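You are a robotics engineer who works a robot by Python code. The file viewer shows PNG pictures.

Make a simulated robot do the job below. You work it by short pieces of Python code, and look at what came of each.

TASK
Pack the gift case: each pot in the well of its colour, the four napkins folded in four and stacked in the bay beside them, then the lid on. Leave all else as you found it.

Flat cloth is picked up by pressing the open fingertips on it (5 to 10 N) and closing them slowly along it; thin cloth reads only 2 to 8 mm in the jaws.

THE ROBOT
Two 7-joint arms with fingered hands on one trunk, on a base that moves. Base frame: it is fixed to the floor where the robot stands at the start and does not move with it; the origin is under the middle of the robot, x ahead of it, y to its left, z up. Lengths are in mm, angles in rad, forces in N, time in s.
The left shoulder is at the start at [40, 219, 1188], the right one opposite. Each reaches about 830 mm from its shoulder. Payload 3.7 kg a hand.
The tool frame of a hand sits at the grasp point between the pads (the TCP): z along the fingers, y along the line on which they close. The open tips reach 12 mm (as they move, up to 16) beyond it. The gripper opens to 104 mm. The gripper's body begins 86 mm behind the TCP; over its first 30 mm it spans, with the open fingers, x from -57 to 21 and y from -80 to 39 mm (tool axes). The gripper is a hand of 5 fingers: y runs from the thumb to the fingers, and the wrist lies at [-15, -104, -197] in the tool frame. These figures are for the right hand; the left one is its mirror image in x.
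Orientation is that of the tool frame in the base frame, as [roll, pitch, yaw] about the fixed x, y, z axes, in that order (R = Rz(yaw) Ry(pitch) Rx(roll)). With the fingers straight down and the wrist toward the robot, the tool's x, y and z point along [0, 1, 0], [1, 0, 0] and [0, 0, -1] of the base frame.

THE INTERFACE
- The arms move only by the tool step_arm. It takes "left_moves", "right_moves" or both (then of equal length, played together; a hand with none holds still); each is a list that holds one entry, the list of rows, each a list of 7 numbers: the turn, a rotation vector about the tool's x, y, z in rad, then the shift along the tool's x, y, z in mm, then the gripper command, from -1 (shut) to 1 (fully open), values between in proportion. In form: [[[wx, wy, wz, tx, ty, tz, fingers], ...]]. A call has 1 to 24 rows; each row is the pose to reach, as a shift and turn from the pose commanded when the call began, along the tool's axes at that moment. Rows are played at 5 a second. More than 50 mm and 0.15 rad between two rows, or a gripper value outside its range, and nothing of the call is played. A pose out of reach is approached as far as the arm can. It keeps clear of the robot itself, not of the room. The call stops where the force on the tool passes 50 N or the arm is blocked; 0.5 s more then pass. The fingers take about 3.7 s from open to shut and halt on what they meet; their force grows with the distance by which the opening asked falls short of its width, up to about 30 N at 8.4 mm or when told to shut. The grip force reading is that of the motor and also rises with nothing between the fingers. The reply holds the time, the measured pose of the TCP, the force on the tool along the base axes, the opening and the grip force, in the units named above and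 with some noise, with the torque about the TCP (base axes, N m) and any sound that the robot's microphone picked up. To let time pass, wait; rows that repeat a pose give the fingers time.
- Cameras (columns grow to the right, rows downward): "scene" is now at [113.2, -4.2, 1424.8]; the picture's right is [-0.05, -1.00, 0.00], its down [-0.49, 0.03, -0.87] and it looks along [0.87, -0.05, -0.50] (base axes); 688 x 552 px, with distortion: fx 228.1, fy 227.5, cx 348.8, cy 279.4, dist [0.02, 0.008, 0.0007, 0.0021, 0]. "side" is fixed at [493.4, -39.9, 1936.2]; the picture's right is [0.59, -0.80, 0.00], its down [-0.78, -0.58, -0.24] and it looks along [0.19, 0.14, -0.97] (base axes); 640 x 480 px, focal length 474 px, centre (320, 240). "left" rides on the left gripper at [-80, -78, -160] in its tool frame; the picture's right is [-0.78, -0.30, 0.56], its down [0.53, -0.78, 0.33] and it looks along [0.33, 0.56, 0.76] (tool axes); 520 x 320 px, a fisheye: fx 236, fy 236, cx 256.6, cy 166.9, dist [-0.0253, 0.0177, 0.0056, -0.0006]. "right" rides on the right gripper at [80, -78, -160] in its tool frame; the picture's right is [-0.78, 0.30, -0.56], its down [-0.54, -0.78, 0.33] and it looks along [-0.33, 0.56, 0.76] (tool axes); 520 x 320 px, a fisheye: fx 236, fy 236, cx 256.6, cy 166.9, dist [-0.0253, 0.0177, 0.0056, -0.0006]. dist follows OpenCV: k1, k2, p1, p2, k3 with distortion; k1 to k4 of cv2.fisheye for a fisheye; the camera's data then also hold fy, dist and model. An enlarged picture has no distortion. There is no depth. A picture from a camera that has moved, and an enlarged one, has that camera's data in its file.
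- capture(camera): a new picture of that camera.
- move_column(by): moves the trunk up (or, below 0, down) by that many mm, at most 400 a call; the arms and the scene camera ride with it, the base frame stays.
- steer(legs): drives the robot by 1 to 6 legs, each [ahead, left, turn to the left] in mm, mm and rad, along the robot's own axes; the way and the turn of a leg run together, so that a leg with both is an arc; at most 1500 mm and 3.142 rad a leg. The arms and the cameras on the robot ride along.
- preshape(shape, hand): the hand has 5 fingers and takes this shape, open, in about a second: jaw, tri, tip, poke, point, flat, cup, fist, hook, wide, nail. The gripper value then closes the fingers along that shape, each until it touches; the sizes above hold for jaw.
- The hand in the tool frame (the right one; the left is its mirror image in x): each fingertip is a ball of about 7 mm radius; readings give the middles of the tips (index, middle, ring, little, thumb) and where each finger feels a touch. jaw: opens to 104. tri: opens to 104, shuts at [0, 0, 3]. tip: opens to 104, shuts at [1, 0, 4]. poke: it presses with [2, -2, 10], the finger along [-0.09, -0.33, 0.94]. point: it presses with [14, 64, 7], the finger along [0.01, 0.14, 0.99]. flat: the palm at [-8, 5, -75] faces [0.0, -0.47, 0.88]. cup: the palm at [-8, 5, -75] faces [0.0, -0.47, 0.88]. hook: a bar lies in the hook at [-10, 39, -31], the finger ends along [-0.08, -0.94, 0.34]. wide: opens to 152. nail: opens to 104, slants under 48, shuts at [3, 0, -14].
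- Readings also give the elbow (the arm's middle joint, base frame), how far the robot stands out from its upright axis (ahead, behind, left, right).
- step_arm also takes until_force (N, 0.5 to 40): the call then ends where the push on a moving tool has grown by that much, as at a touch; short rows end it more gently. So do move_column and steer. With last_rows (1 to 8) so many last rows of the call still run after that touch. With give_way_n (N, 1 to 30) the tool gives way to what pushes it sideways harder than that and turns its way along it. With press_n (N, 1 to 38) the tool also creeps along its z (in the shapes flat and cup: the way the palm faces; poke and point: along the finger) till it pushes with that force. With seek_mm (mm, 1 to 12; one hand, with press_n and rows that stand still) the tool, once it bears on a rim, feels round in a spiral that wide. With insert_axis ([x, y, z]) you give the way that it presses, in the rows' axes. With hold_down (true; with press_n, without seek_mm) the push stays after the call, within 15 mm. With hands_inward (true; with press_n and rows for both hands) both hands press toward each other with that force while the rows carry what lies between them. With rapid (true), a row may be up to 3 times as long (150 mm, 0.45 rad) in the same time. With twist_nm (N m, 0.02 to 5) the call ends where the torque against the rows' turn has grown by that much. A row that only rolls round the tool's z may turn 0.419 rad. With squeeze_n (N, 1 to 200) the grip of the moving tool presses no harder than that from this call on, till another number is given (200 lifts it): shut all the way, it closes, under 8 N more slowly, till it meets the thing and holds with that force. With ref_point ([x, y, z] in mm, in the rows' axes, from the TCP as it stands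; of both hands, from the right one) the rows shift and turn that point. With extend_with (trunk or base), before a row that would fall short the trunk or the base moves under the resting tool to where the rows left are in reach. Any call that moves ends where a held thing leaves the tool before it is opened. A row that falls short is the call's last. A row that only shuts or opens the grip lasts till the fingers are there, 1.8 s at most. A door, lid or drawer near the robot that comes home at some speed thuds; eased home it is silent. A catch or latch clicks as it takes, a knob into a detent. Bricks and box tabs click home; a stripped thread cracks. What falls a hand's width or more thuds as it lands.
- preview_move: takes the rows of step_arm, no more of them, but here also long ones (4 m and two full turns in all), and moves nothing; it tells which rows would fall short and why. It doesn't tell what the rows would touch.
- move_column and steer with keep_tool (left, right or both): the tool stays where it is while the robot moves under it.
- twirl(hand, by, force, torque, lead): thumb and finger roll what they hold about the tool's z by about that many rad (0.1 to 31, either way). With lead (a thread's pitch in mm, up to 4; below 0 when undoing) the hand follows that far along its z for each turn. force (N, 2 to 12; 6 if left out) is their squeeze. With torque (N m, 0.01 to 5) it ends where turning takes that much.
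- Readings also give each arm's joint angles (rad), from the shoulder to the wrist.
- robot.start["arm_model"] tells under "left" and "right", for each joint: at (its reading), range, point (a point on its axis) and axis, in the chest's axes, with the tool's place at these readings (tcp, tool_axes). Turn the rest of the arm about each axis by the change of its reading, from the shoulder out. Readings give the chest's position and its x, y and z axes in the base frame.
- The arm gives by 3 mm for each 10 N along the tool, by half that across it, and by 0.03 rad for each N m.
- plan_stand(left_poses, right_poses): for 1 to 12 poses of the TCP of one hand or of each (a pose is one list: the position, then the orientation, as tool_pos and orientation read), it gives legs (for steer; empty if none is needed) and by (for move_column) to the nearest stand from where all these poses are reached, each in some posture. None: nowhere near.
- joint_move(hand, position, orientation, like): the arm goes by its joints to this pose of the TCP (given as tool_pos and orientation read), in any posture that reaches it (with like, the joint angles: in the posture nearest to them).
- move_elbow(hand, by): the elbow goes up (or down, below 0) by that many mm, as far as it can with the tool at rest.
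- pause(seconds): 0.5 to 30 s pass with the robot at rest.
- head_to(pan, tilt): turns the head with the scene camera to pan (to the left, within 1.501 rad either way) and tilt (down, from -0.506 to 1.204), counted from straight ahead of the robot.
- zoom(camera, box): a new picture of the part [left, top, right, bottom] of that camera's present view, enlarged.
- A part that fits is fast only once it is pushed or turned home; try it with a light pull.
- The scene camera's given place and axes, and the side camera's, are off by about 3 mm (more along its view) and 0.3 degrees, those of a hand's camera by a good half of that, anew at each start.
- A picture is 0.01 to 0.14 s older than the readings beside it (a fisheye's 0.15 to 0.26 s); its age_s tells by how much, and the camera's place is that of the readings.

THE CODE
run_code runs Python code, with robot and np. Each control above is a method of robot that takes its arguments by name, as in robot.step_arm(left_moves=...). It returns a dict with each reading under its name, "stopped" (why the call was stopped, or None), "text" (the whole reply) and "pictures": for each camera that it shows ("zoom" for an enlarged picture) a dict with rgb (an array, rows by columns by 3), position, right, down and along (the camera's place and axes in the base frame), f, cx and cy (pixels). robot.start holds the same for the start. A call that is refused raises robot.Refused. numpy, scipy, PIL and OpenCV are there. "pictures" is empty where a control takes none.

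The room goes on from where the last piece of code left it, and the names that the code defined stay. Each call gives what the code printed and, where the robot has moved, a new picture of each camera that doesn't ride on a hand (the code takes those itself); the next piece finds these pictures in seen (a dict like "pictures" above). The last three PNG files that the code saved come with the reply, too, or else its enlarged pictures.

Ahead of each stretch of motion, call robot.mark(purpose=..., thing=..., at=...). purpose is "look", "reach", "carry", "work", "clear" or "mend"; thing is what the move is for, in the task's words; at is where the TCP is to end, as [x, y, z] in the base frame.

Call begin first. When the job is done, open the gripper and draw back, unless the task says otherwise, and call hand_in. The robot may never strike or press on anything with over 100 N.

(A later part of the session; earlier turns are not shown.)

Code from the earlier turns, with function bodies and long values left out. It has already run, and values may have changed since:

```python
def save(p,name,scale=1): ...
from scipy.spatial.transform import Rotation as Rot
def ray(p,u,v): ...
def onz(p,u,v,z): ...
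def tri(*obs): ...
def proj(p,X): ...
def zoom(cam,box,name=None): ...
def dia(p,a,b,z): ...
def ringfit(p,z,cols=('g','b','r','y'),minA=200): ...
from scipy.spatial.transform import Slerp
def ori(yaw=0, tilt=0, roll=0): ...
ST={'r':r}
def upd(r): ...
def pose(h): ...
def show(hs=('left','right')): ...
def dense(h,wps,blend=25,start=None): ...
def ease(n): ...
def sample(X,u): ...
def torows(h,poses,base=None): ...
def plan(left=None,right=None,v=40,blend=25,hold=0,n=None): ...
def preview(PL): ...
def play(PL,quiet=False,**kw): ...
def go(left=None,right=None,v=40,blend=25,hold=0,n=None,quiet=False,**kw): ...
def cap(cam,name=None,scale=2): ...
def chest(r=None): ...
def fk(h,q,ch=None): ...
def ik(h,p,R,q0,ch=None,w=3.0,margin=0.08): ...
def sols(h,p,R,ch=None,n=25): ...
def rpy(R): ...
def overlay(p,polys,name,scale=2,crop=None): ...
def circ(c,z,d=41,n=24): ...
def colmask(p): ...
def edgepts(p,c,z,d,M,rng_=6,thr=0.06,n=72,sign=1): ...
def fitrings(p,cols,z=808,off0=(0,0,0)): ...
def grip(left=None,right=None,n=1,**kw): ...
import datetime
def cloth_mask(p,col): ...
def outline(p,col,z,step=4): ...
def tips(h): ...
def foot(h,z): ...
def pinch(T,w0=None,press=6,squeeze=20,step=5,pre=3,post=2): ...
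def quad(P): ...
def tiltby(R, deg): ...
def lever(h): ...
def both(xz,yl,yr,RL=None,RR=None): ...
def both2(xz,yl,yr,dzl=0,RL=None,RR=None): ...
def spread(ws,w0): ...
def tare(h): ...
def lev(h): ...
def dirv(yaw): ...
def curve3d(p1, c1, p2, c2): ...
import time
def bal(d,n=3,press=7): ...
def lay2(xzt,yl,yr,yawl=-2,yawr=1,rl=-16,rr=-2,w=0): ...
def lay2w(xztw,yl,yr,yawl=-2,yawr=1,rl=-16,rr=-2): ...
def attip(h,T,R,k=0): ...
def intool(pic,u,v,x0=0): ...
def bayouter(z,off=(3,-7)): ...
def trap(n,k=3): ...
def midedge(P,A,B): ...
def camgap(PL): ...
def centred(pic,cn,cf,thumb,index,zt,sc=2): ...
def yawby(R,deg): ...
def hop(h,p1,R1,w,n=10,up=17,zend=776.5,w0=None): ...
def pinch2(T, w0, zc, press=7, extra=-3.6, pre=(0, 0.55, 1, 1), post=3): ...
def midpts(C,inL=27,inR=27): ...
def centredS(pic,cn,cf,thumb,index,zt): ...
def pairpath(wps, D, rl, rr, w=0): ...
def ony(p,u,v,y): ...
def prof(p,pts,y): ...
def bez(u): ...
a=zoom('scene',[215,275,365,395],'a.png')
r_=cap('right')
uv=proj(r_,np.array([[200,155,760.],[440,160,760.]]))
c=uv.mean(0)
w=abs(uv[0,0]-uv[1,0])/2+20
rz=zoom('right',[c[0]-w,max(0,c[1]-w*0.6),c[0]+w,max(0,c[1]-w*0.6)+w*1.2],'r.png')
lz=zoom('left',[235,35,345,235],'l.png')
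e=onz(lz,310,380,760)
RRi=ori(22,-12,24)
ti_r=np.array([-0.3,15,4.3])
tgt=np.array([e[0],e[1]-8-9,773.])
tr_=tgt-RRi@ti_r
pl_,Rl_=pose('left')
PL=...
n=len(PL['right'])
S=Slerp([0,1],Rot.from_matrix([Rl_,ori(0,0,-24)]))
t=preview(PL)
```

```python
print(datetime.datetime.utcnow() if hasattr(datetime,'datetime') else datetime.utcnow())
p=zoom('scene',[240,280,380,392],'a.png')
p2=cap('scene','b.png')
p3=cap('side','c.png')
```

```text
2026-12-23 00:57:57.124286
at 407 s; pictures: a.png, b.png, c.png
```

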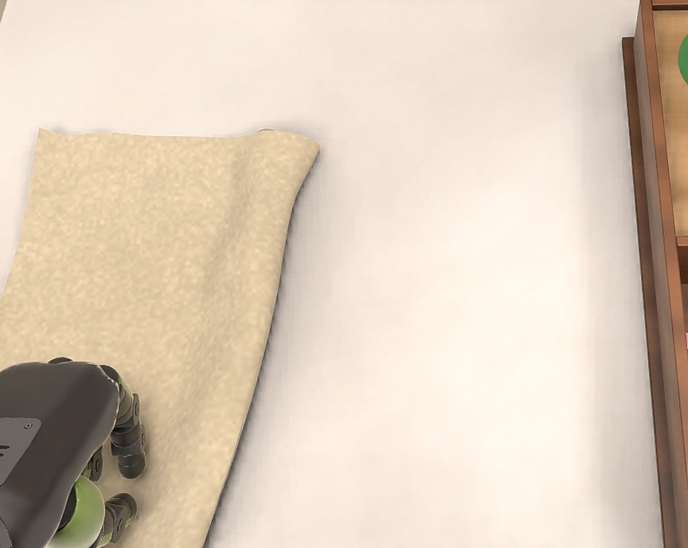

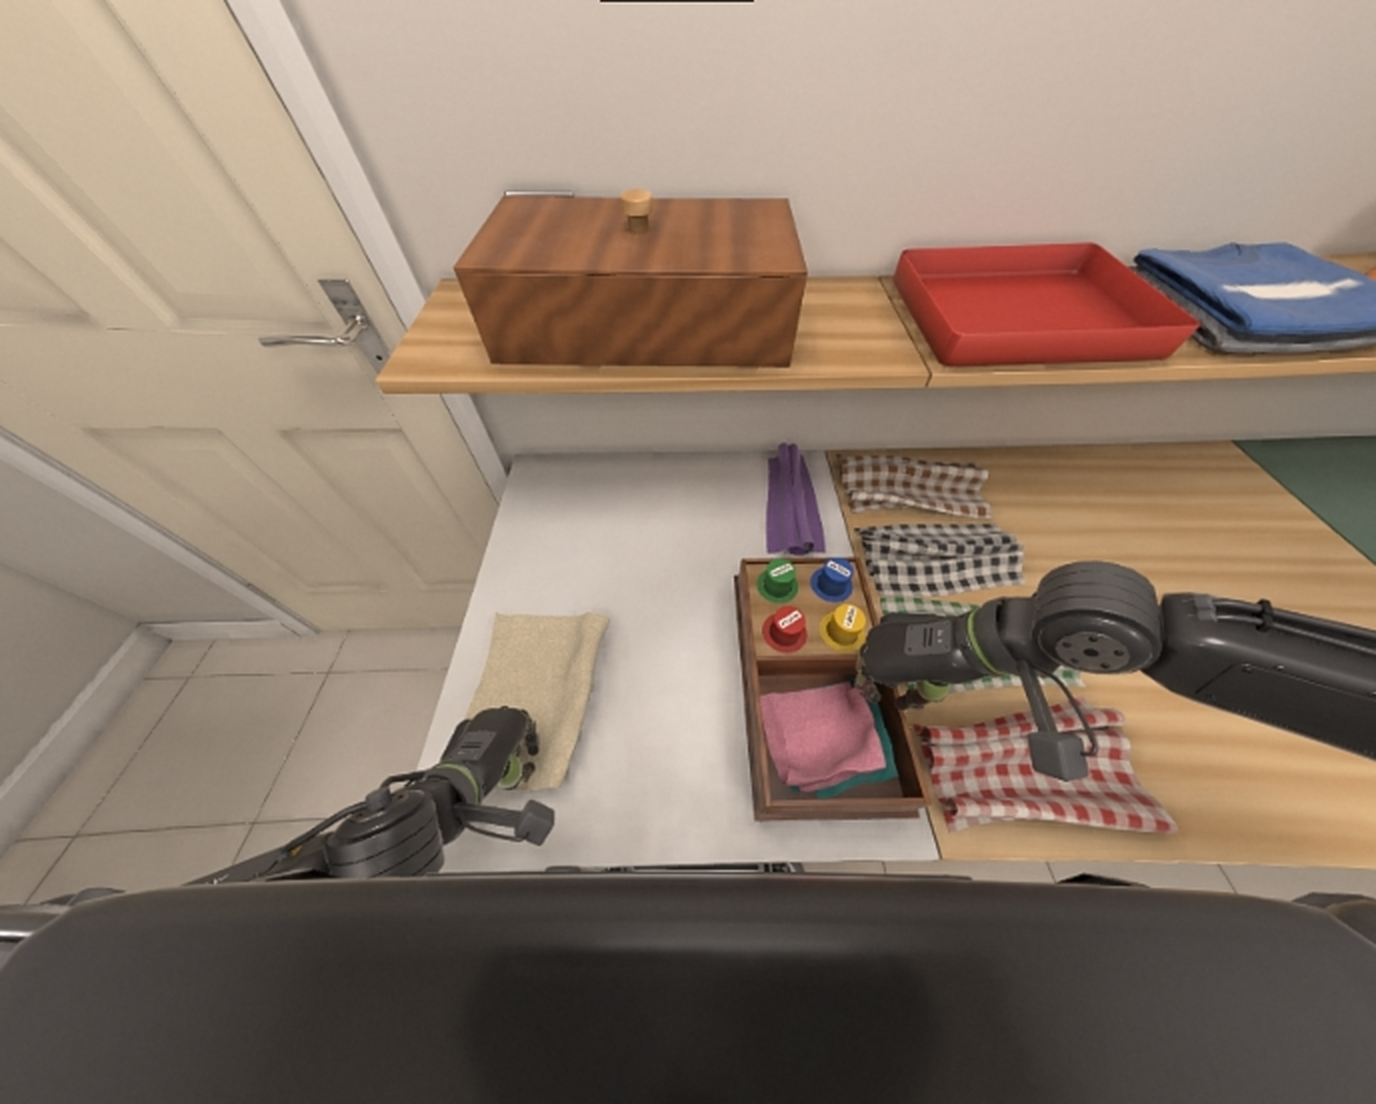

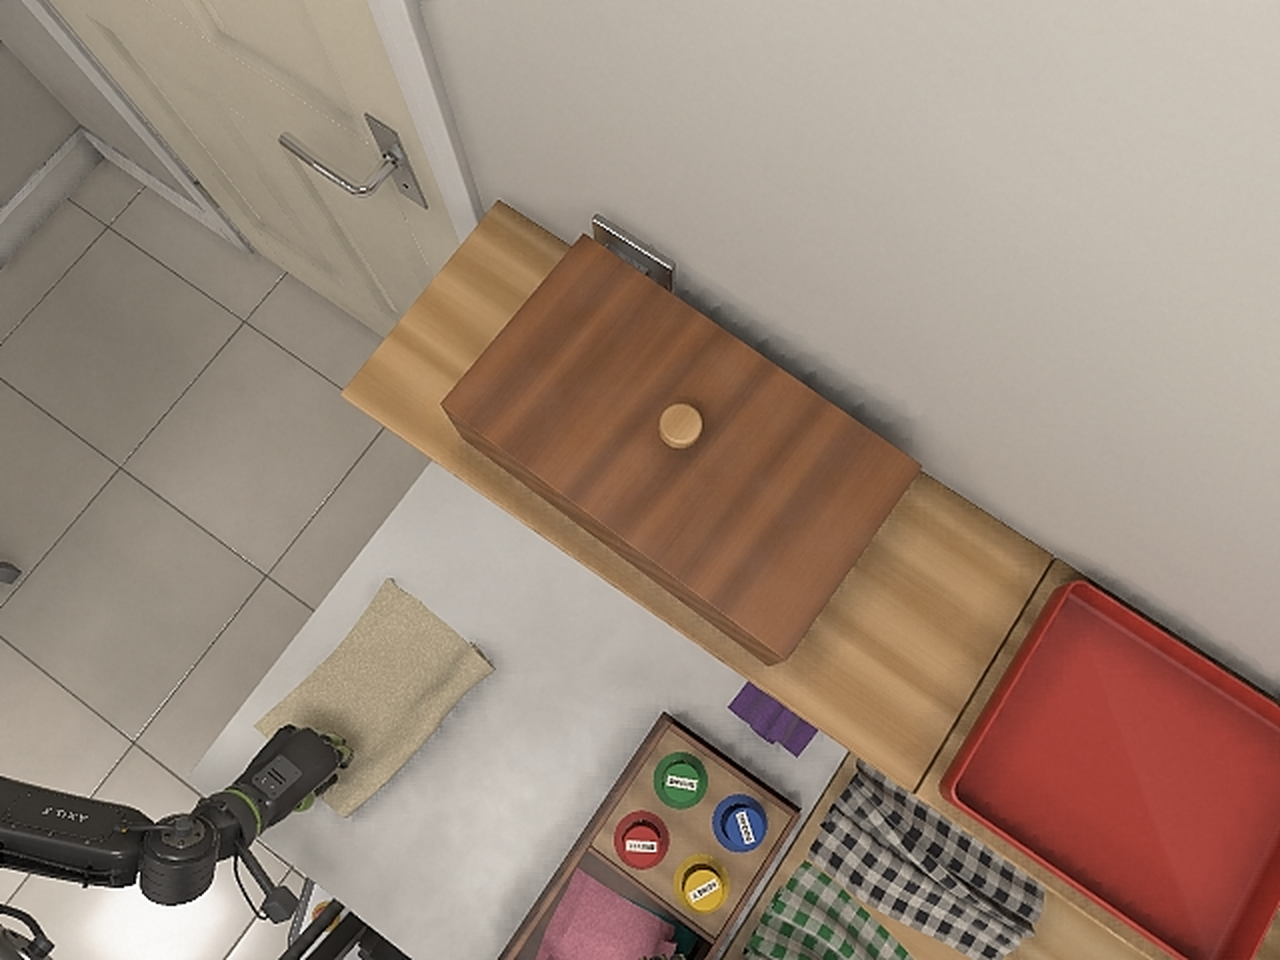

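```python
for h in PL:
    print(h)
    for p,R,w in PL[h]:
        print(np.round(p,1), np.round(Rot.from_matrix(R).as_euler('xyz'),2), w)
print(camgap(PL))
print(preview(PL))
print(ST['r']['text'])
```

```text
left
[228.2 214.3 769.9] [3.13 0.09 1.57] 14
[228.2 214.5 770. ] [3.14 0.14 1.57] 14
[228.2 214.7 770. ] [3.14 0.18 1.57] 14
[228.2 214.8 770. ] [3.14 0.23 1.57] 14
[228.2 215.  770.1] [3.14 0.28 1.57] 14
[228.2 215.2 770.1] [3.14 0.33 1.57] 14
[228.2 215.4 770.2] [3.14 0.37 1.57] 14
[228.2 215.6 770.2] [3.14 0.42 1.57] 14
[228.2 215.6 770.2] [3.14 0.42 1.57] 14
[228.2 215.6 770.2] [3.14 0.42 1.57] 14
[228.2 215.6 770.2] [3.14 0.42 1.57] 14
[228.2 215.6 770.2] [3.14 0.42 1.57] 14
right
[ 272.8 -206.8  877.5] [-2.97 -0.01  2.75] 13.999999999999998
[ 275.3 -177.4  880. ] [-2.97 -0.04  2.67] 13.999999999999998
[ 278.5 -138.3  883.4] [-2.97 -0.07  2.57] 13.999999999999998
[277.8 -99.5 880.8] [-2.97 -0.12  2.45] 13.999999999999998
[273.8 -61.1 872.9] [-2.97 -0.18  2.34] 13.999999999999998
[269.7 -22.7 865. ] [-2.96 -0.24  2.22] 13.999999999999998
[265.6  15.7 857.1] [-2.94 -0.29  2.1 ] 13.999999999999998
[259.5  52.9 847.7] [-2.92 -0.34  1.98] 13.999999999999998
[242.7  84.1 830.8] [-2.92 -0.37  1.93] 13.999999999999998
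[225.5 114.8 813.2] [-2.91 -0.4   1.88] 13.999999999999998
[220.  132.2 792.4] [-2.91 -0.41  1.86] 13.999999999999998
[220.  138.4 780.1] [-2.91 -0.41  1.86] 13.999999999999998
[391. 366. 333. 301. 271. 243. 216. 190. 155. 119.  95.  85.]
every row is in reach
left fingertips at the last pose, as now bent (base frame): [[239.0, 213.0, 764.0], [224.0, 243.0, 809.0], [221.0, 262.0, 809.0], [220.0, 274.0, 810.0], [217.0, 214.0, 765.0]]
right fingertips at the last pose, as now bent (base frame): [[232.0, 145.0, 773.0], [234.0, 116.0, 819.0], [239.0, 97.0, 820.0], [243.0, 84.0, 822.0], [206.0, 134.0, 780.0]]
time_s: 407.2
left_tool_pos: [228.2, 214.1, 769.9]
left_orientation: [3.134, 0.044, 1.572]
left_ft_force: [0.9, -0.2, 5.1]
left_wrist_torque: [0.01, -0.09, 0.01]
left_width: 10.1
left_grasp_force: 0.1
left_shape: tip
left_fingertips: [[-1.0, 10.5, 3.7], [8.6, -3.9, -49.6], [25.1, -7.3, -57.0], [35.3, -8.2, -62.3], [0.4, -11.1, 3.0]]
left_joint angles: [-0.325, 1.107, -0.812, 2.473, -0.274, -1.147, 1.381]
left_elbow: [3.8, 496.1, 1038.2]
right_tool_pos: [271.7, -220.5, 876.3]
right_orientation: [-2.972, 0.003, 2.792]
right_ft_force: [0.5, -0.1, 0.1]
right_wrist_torque: [0.02, 0.07, 0.02]
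right_width: 14.5
right_grasp_force: 0.0
right_shape: tip
right_fingertips: [[0.5, 14.0, 4.6], [-8.1, -3.7, -46.2], [-25.8, -7.0, -54.3], [-37.4, -8.0, -61.7], [0.5, -15.4, 3.1]]
right_joint angles: [0.86, 1.398, -1.267, 2.421, 1.293, -0.934, -0.225]
right_elbow: [100.1, -528.1, 1145.8]
left joints allow a turn about the tool's z of: [0.873, -1.571]
trunk travel left (down, up): [-426.0, 45.0]
robot x, y, heading: [-1.4, -1.4, 0.001]
stands out: [340.0, 330.0, 560.0, 600.0]
chest position: [-0.5, -0.5, 1189.0]
chest axes: [[1.0, 0.0, 0.0003], [0.0, 1.0, 0.0004], [-0.0003, -0.0004, 1.0]]
head pan, tilt: [0.002, 0.948]
at 407 s; pictures: scene, side
```

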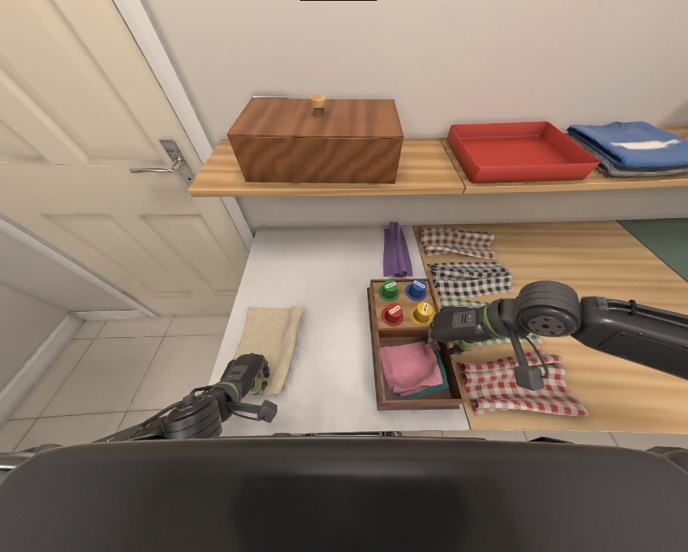

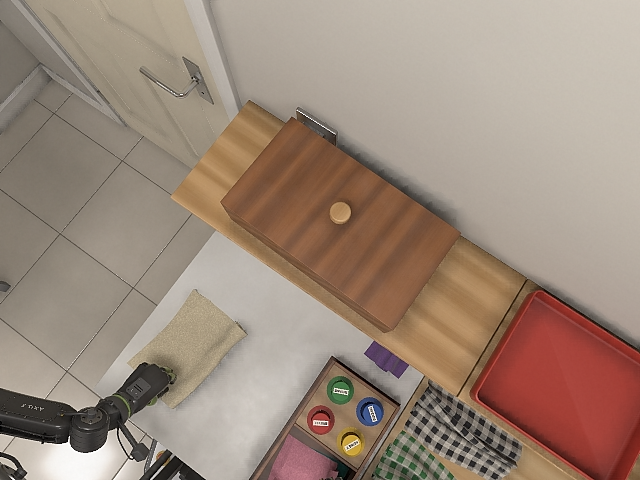

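```python
robot.mark(purpose='reach',thing='beige napkin',at=[220,138.4,780])
r=play(PL)
time.sleep(.3)
pr=cap('right','a.png'); pl_=cap('left','b.png'); zs=zoom('scene',[240,330,330,402],'c.png')
print(tips('right')[[0,4]],tips('left')[[0,4]])
```

```text
t 410.5 stopped None {}
  left [227.3 217.  769.8] yaw -0.1 z-axis [-0.007, -0.41, -0.912] F [-0.5, 1.0, 5.0] w 11.3 gf 0.9 elb [12.0, 526.1, 1109.9] {'left_touch': [[4.0, 12.3, 11.1], None, None, None, [4.9, -12.7, 11.3]]}
  right [220.  139.2 779.5] yaw 22.2 z-axis [-0.332, 0.306, -0.892] F [-0.6, 0.6, 0.3] w 14.5 gf 0.1 elb [201.9, -263.1, 919.0] {}
  >> ["left joints allow a turn about the tool's z of: [5.061, -1.571]", "right joints allow a turn about the tool's z of: [0.873, -2.793]"]
[[231.01 146.22 772.65]
 [204.9  134.89 780.17]] [[239.37 214.84 766.18]
 [216.89 215.39 768.19]]
at 411 s; pictures: scene, side, a.png, b.png, c.png
```

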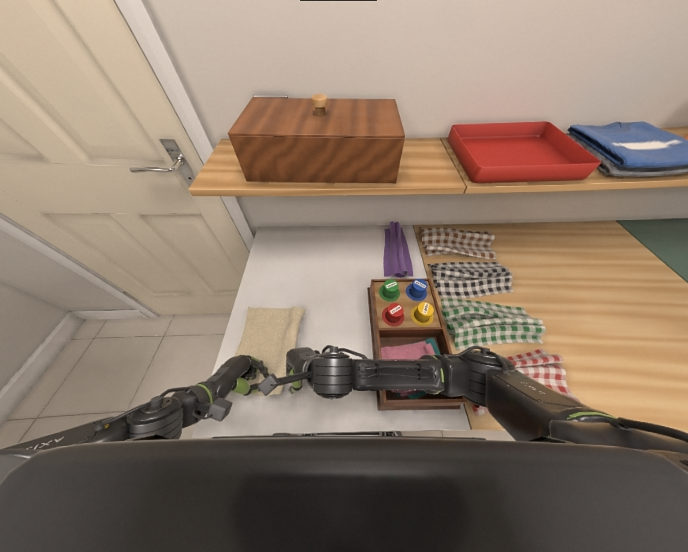

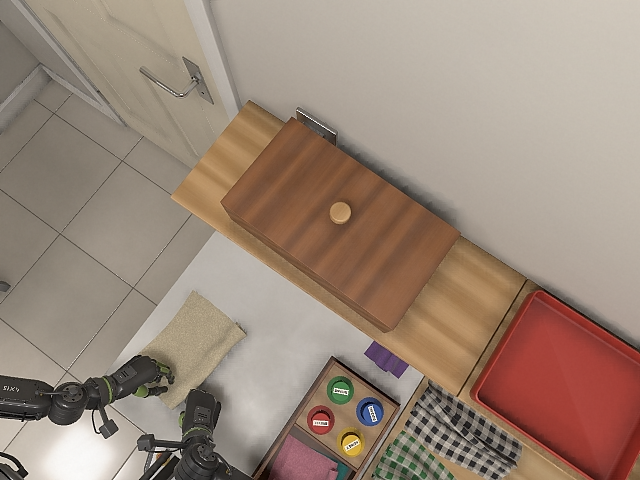

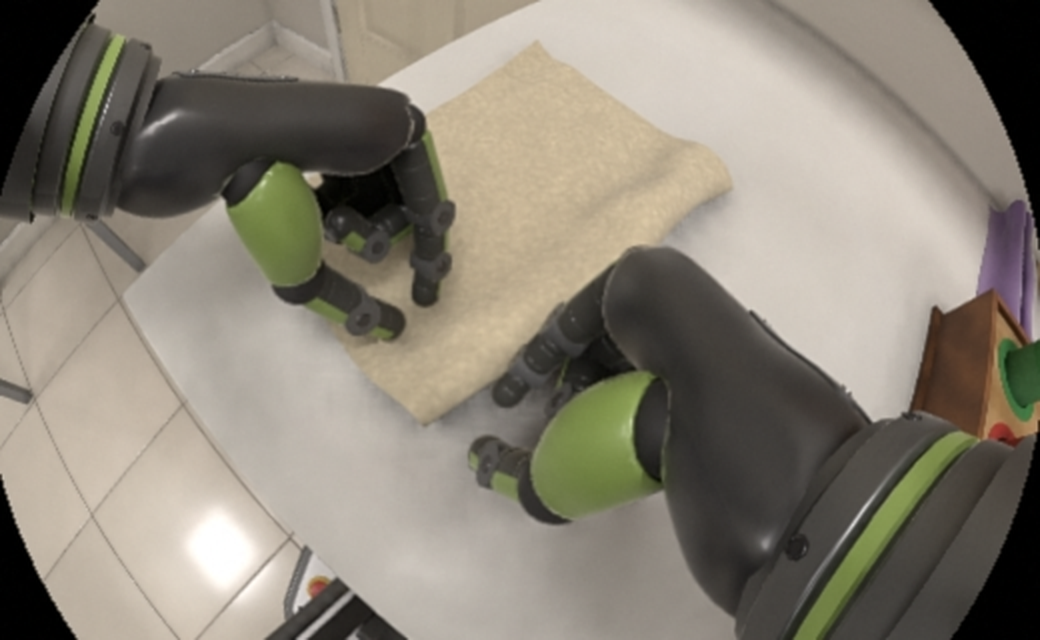

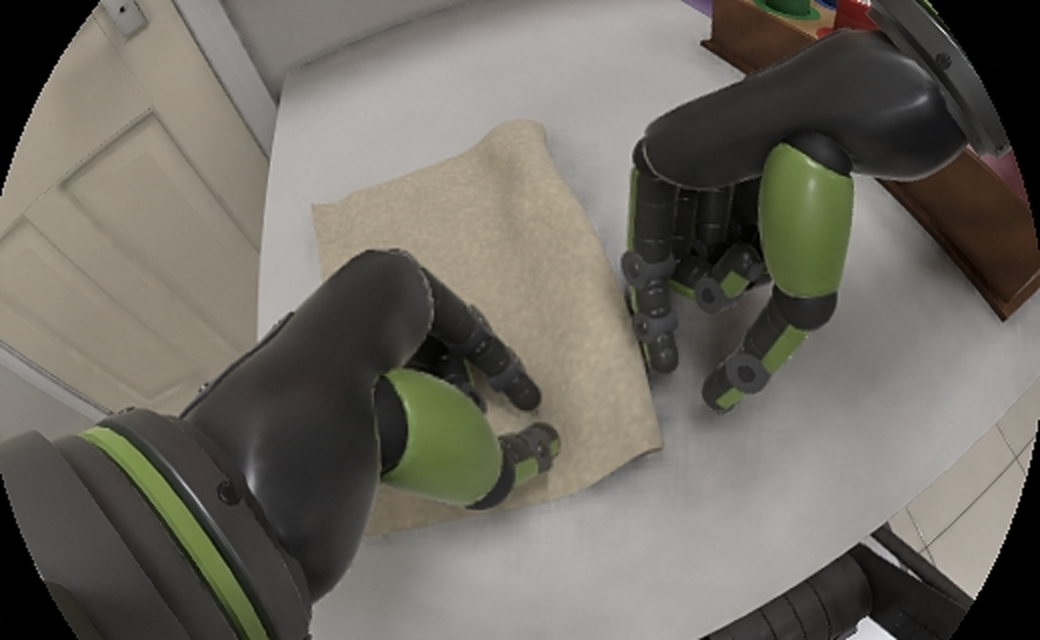

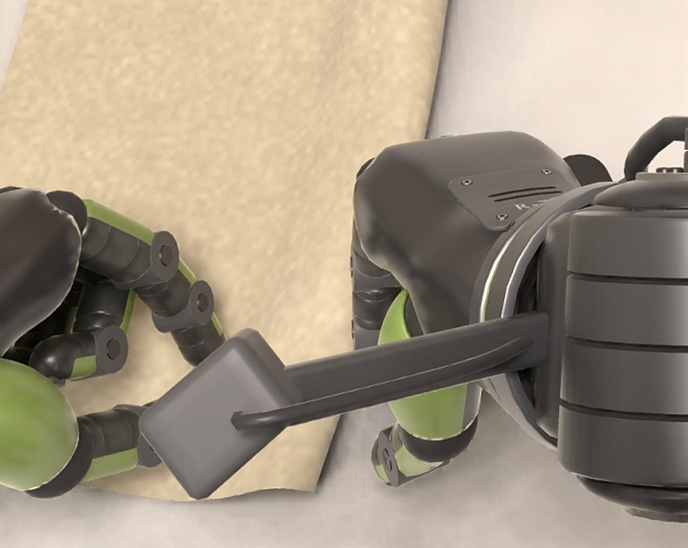

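```python
z1=zoom('right',[190,150,300,240],'a.png'); z2=zoom('left',[280,140,380,240],'b.png')
```

```text
at 411 s; pictures: a.png, b.png
```

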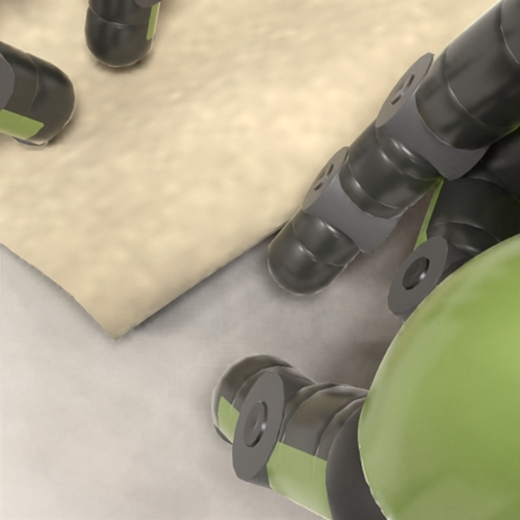

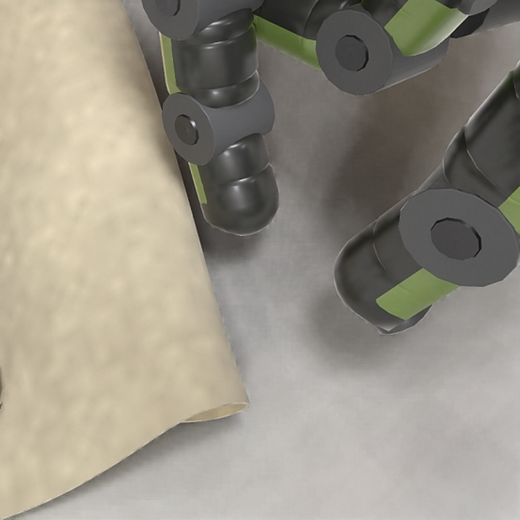

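```python
robot.mark(purpose='work',thing='beige napkin',at=[222,157,775.5])
p,R=pose('right')
rows=[(p+np.array(d),R,14) for d in ([0,1.5,-2.5],[0.3,4,-3.8],[0.8,8,-3.8],[1.3,12,-3.8],[1.7,16,-3.8],[2,18,-3.8])]
r=play({'right':rows})
time.sleep(.3)
print(tips('right')[[0,4]])
z1=zoom('right',[190,150,300,240],'a.png'); z2=zoom('left',[270,130,380,240],'b.png')
```

```text
t 412.0 stopped None {}
  right [222.8 156.3 775.6] yaw 22.2 z-axis [-0.331, 0.304, -0.893] F [-0.4, 0.3, 0.2] w 14.5 gf 0.0 elb [203.1, -246.1, 917.0] {}
  >> ["right joints allow a turn about the tool's z of: [0.698, -2.618]"]
[[233.82 163.31 768.75]
 [207.7  152.   776.26]]
at 412 s; pictures: scene, side, a.png, b.png
```

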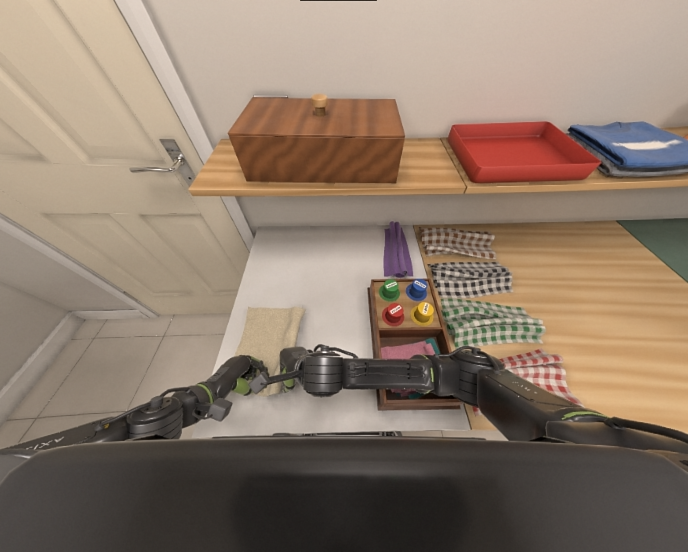

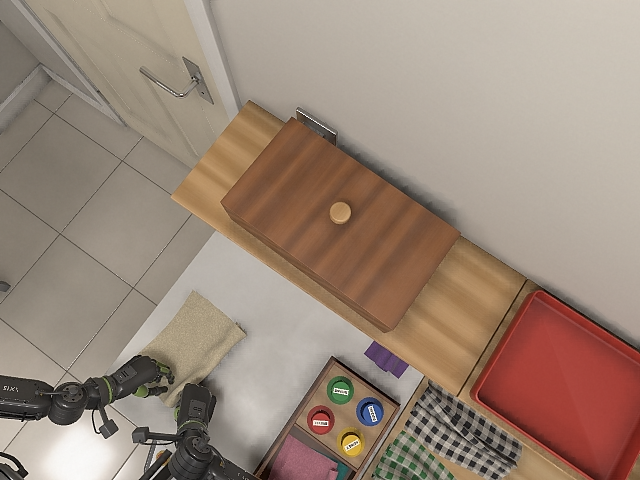

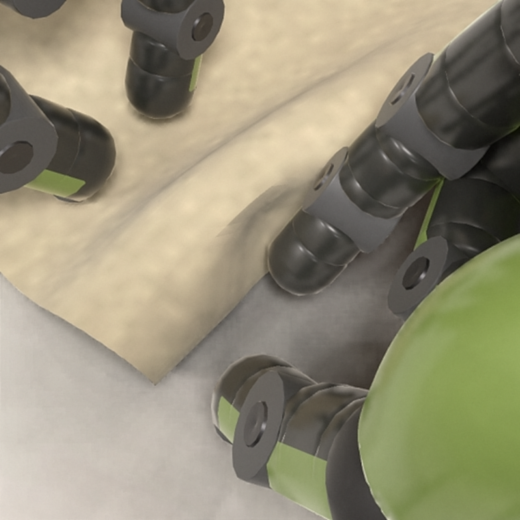

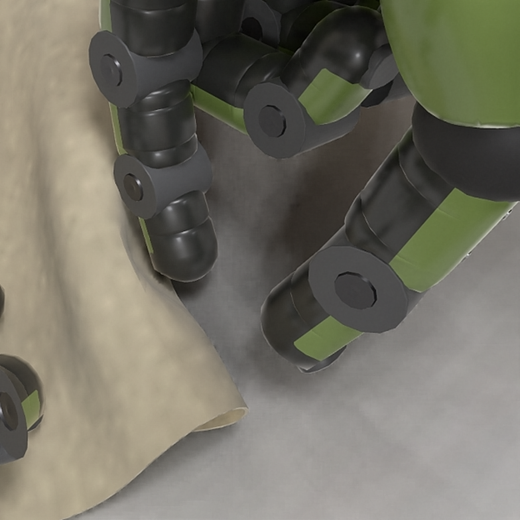

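```python
z1=zoom('side',[185,280,255,350],'a.png'); z2=zoom('scene',[240,295,310,335],'b.png'); z3=zoom('left',[170,200,340,290],'c.png')
```

```text
at 412 s; pictures: a.png, b.png, c.png
```

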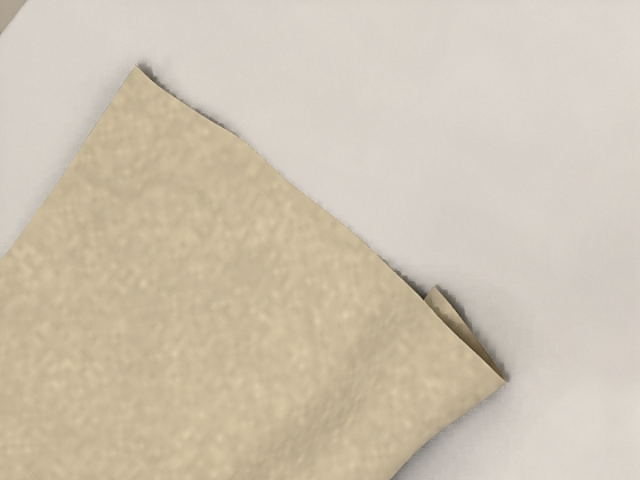

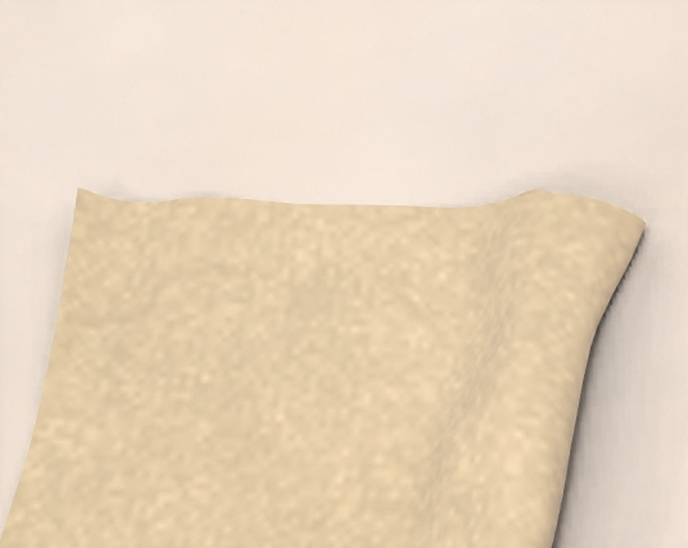

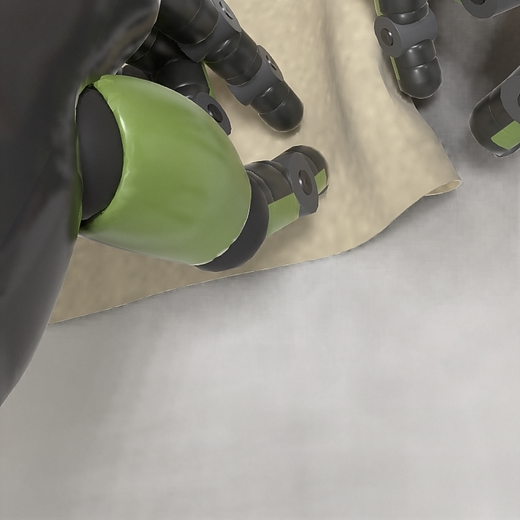

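```python
z4=zoom('right',[250,10,380,110],'a.png'); z5=zoom('right',[130,130,260,240],'b.png'); z6=zoom('left',[150,40,310,140],'c.png')
```

```text
at 412 s; pictures: a.png, b.png, c.png
```

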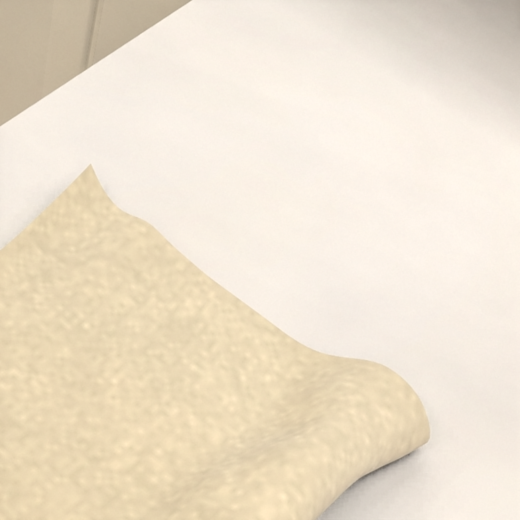

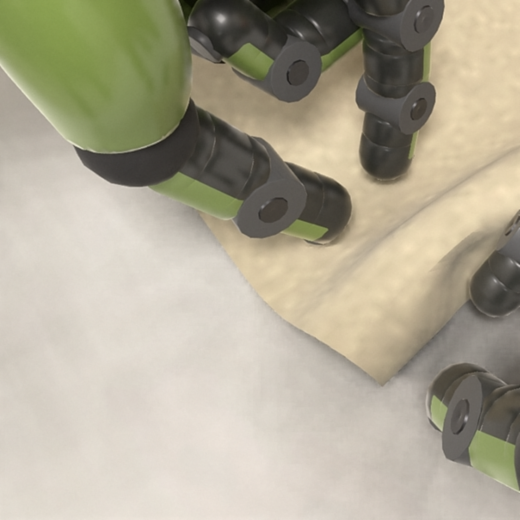

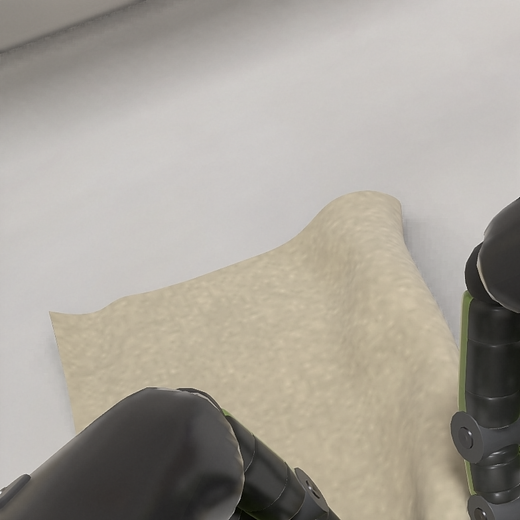

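```python
A=onz(z1,135,66,757);B=onz(z1,508,380,762);C_=onz(z1,436,286,757)
print(A,B,C_,np.linalg.norm(A-B),np.linalg.norm(B-C_))
print('scene',onz(z2,78,188,757),onz(z2,645,227,762),onz(z2,535,190,757))
z7=zoom('side',[228,315,252,339],'a.png')
z8=zoom('left',[305,195,340,230],'b.png')
z9=zoom('side',[150,350,215,415],'c.png')
```

```text
[434.87 311.38 757.  ] [428.   131.26 762.  ] [438.28 173.39 757.  ] 180.3249628594768 43.65377824303016
scene [441.67 318.58 757.  ] [425.53 135.13 762.  ] [441.33 172.74 757.  ]
at 412 s; pictures: a.png, b.png, c.png
```

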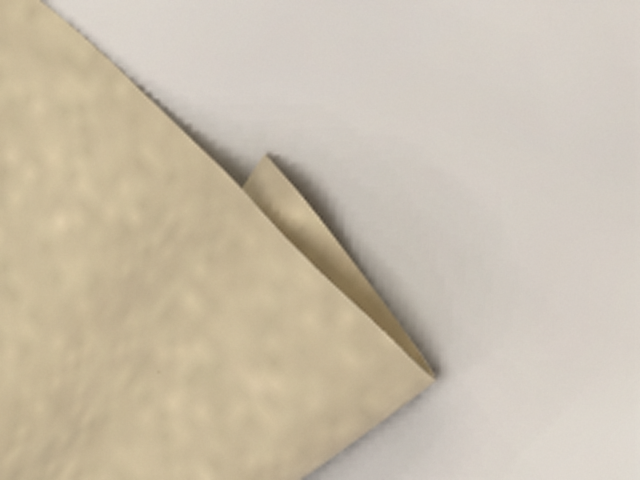

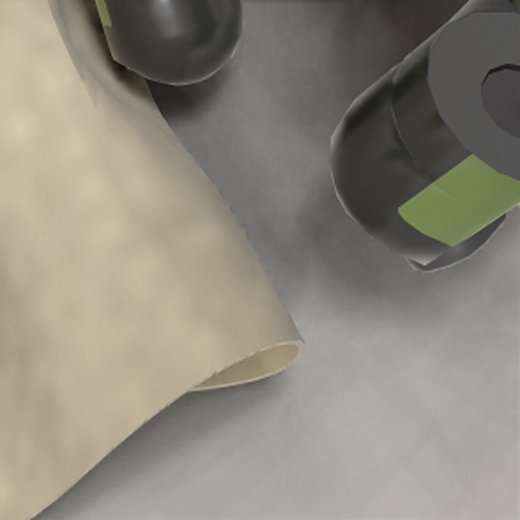

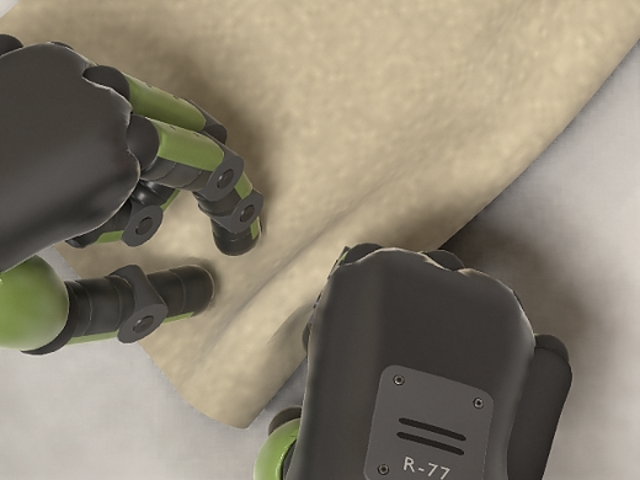

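```python
p,R=pose('right')
R1=ori(14,-14,12)
t1=attip('right',[378,160,777],R1)
PL=plan(right=[(p+[0,-10,10],R,14),(np.r_[(p[:2]+t1[:2])/2+[0,-6],806],R1,14),(t1+[-8,0,14],R1,14),(t1,R1,14)],v=32,blend=18)
print(len(PL['right']),preview(PL))
robot.mark(purpose='mend',thing='beige napkin',at=t1.tolist())
r=play(PL)
tare('right')
time.sleep(.3)
print(tips('right')[[0,4]])
z2=zoom('scene',[230,290,340,400],'a.png'); pl_=cap('left','b.png')
```

```text
7 every row is in reach
right fingertips at the last pose, as now bent (base frame): [[378.0, 159.0, 777.0], [377.0, 140.0, 829.0], [379.0, 122.0, 833.0], [383.0, 109.0, 838.0], [351.0, 152.0, 785.0]]
t 414.0 stopped None {}
  right [366.4 155.  784.4] yaw 13.9 z-axis [-0.283, 0.144, -0.948] F [-0.8, 0.3, 0.3] w 14.5 gf 0.0 elb [260.9, -197.8, 960.8] {}
  >> ["right joints allow a turn about the tool's z of: [0.698, -2.269]"]
[[378.18 159.4  776.7 ]
 [350.94 152.34 785.35]]
at 414 s; pictures: scene, side, a.png, b.png
```

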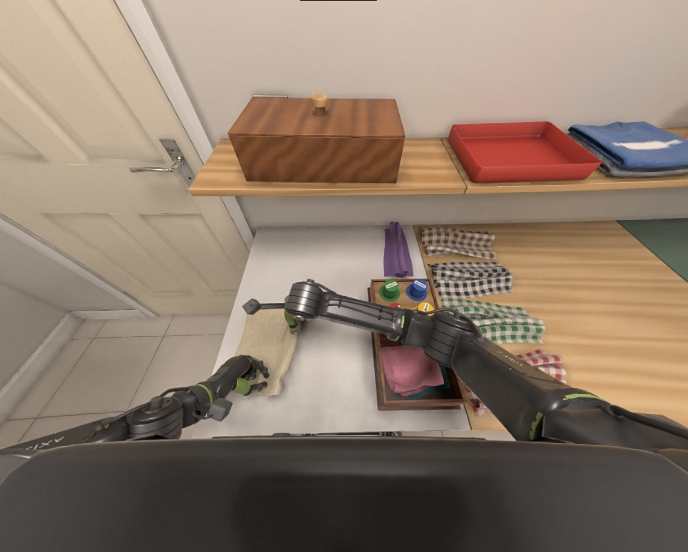

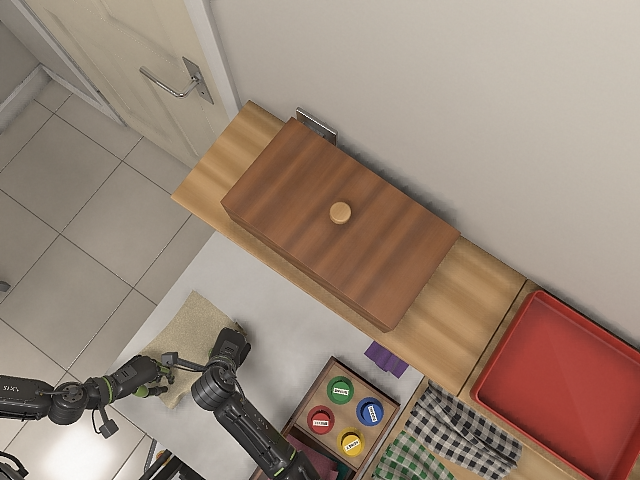

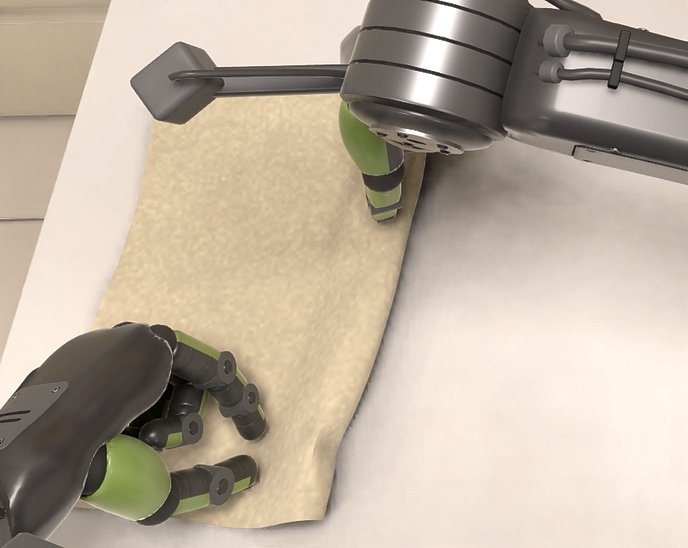

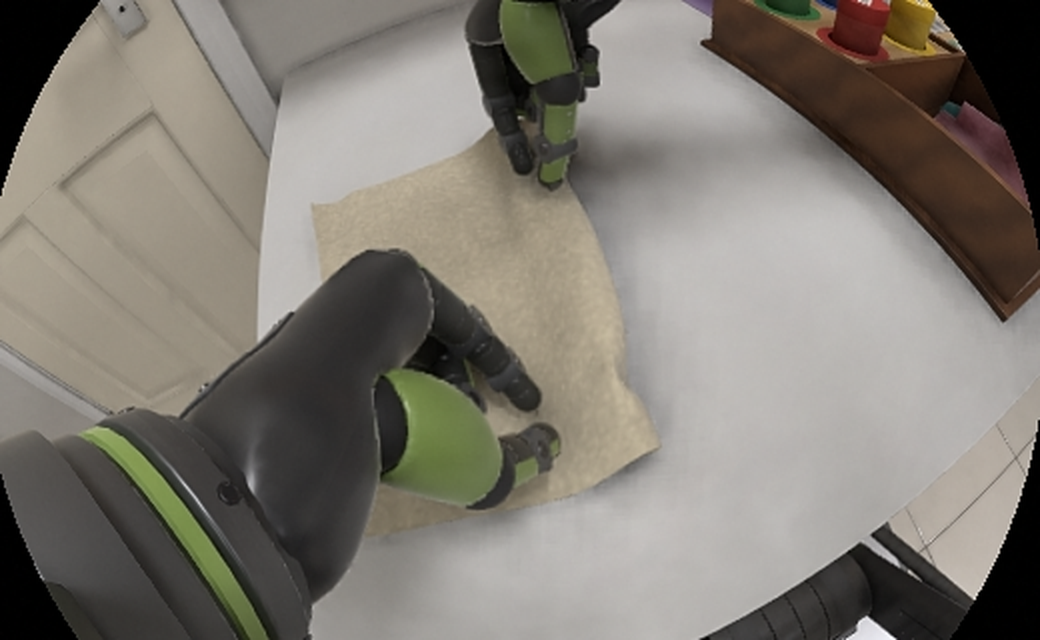

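```python
pl0,Rl=pose('left'); pr0,Rr=pose('right')
L=[];Rw=[]
for dz in (-5,-9,-10.5):
    L.append((pl0,Rl,14)); Rw.append((pr0+[0,0,dz],Rr,14))
for u in trap(13):
    L.append((pl0+[0,-115*u,0],Rl,14)); Rw.append((pr0+[0,-115*u,-10.5],Rr,14))
PL=dict(left=L,right=Rw); print(camgap(PL),preview(PL)[:40])
robot.mark(purpose='mend',thing='beige napkin',at=(pr0+[0,-115,-10]).tolist())
r=play(PL,press_n=4.5)
time.sleep(.3)
z2=zoom('scene',[240,280,380,400],'a.png'); z1=zoom('side',[150,290,290,440],'b.png'); pr=cap('right','c.png')
```

```text
[175. 174. 174. 174. 174. 174. 174. 174. 174. 174. 174. 174. 174. 174. 174. 174.] every row is in reach
left fingertips at
t 417.7 stopped None {}
  left [228.  101.4 769. ] yaw 0.0 z-axis [-0.008, -0.41, -0.912] F [-0.5, 0.5, 3.4] w 16.5 gf 0.0 elb [-6.0, 455.0, 981.1] {}
  right [365.5  43.4 774.3] yaw 14.1 z-axis [-0.276, 0.15, -0.949] F [-1.1, 2.4, 8.7] w 15.7 gf 0.1 elb [237.0, -304.8, 955.0] {}
  >> ["left joints allow a turn about the tool's z of: [5.585, -1.396]", "right joints allow a turn about the tool's z of: [2.094, -3.491]"]
at 418 s; pictures: scene, side, a.png, b.png, c.png
```

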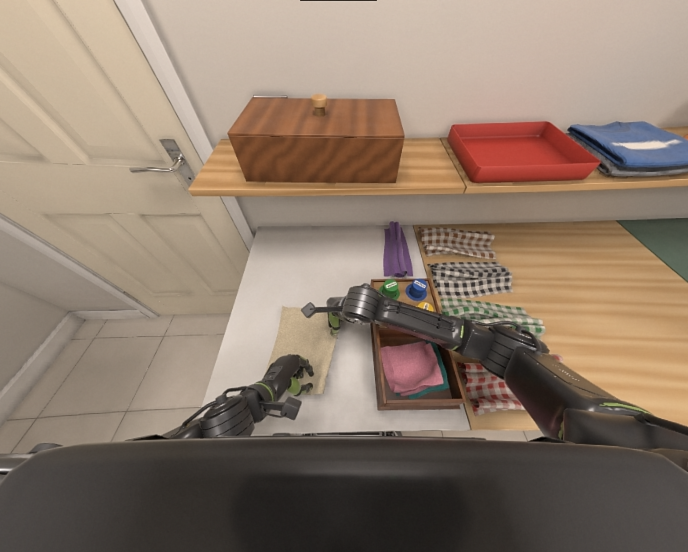

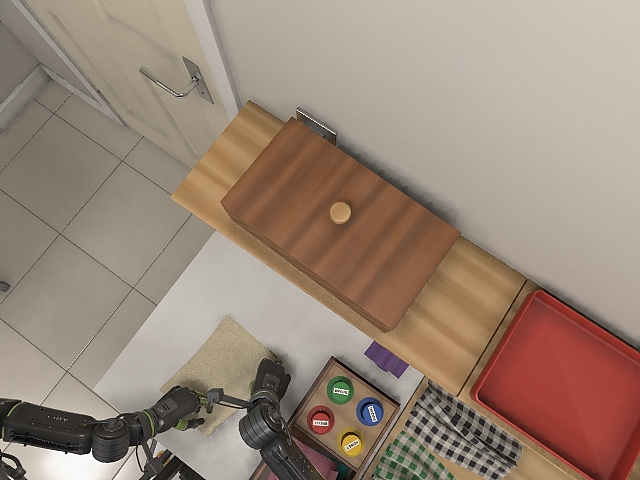

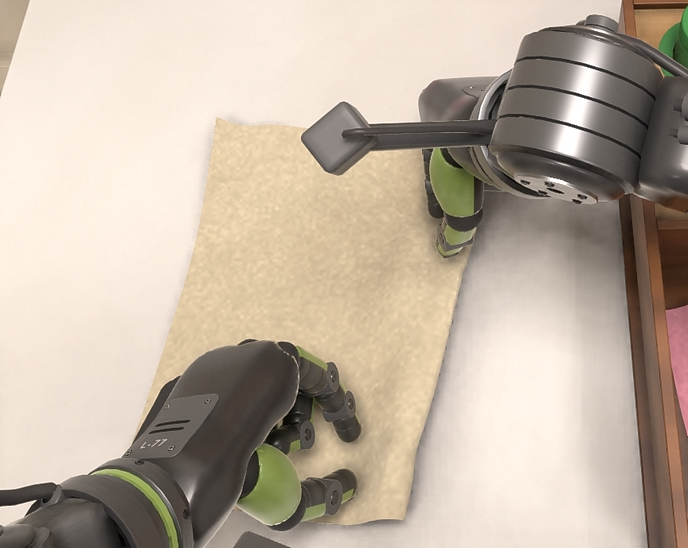

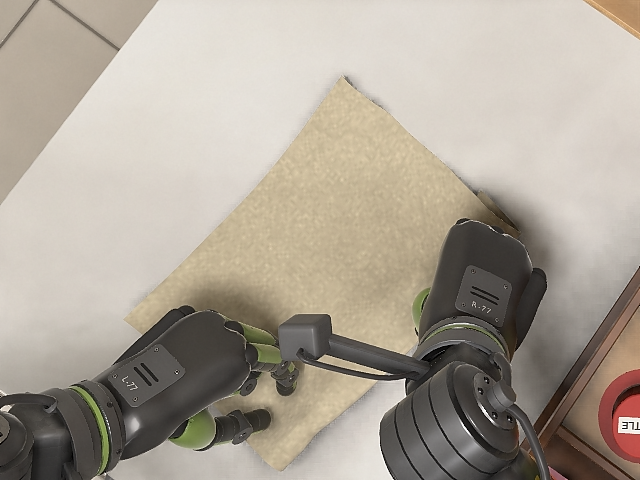

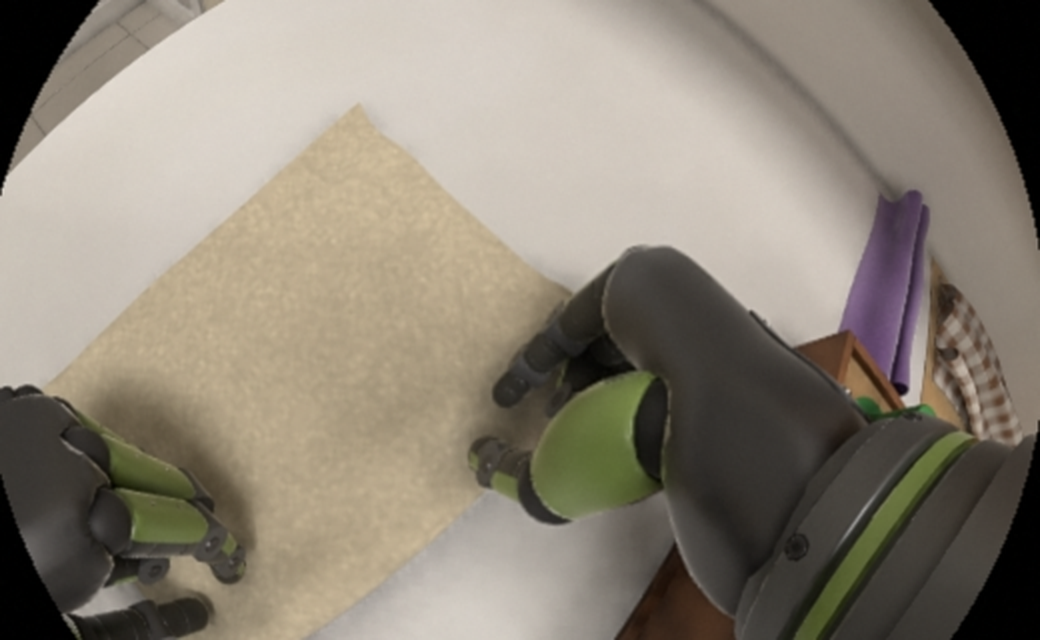

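```python
for n,(u,v) in dict(fl=(345,77),nl=(124,320),nfold=(280,471),flap=(484,192),ffold=(522,233)).items(): print(n,onz(z1,u,v,757).round(1))
for n,(u,v) in dict(fl=(217,118),nfold=(405,519),fold2=(440,370),fold3=(462,285),l2=(185,275),l3=(140,440)).items(): print('scene',n,onz(z2,u,v,757).round(1))
ps=cap('scene'); 
pe=zoom('scene',[190,300,300,440],'a.png')
```

```text
fl [439.5 203.2 757. ]
nl [202.7 222.3 757. ]
nfold [190.7  61.9 757. ]
flap [434.9  63.8 757. ]
ffold [428.1  22.4 757. ]
scene fl [443.9 210.7 757. ]
scene nfold [194.2  64.9 757. ]
scene fold2 [274.3  49.4 757. ]
scene fold3 [326.2  38.2 757. ]
scene l2 [332.3 211.6 757. ]
scene l3 [234.8 218.9 757. ]
at 418 s; pictures: a.png
```

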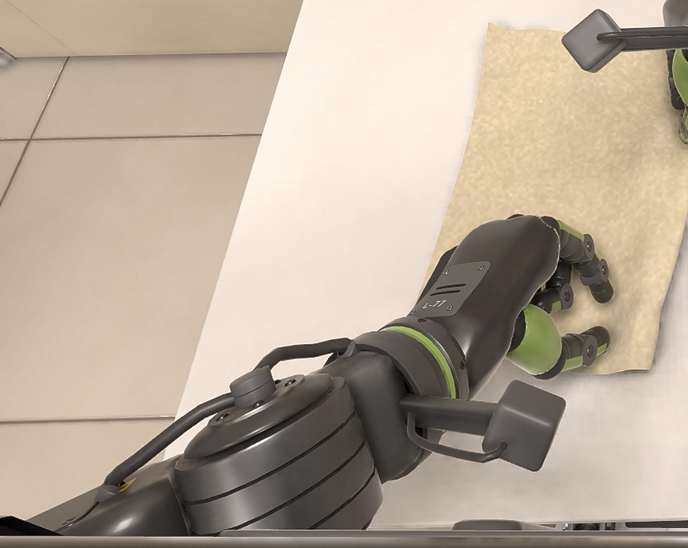

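```python
print(onz(pe,240,180,754),onz(pe,180,400,754))
pl0,Rl=pose('left'); pr0,Rr=pose('right')
RL=tiltby(ori(-4,0,-12),-0.15)
L=hop('left',[325,184],RL,56,n=12,up=22,zend=779)
Rw=plan(right=[(pr0+[0,-1,18],Rr,14),([338,32,822],ori(4,-4,14),56)],n=12,blend=12)['right']
PL=dict(left=L,right=Rw); print(camgap(PL),preview(PL))
```

```text
[317.31 368.51 754.  ] [176.71 359.41 754.  ]
[170. 170. 165. 151. 133. 115. 101.  93.  91.  92.  95.  96.] every row is in reach
left fingertips at the last pose, as now bent (base frame): [[339.0, 181.0, 774.0], [324.0, 202.0, 821.0], [321.0, 219.0, 825.0], [321.0, 231.0, 830.0], [310.0, 182.0, 774.0]]
right fingertips at the last pose, as now bent (base frame): [[351.0, 32.0, 813.0], [338.0, 11.0, 862.0], [336.0, -8.0, 866.0], [337.0, -21.0, 870.0], [322.0, 29.0, 816.0]]
at 418 s; pictures: scene, side
```

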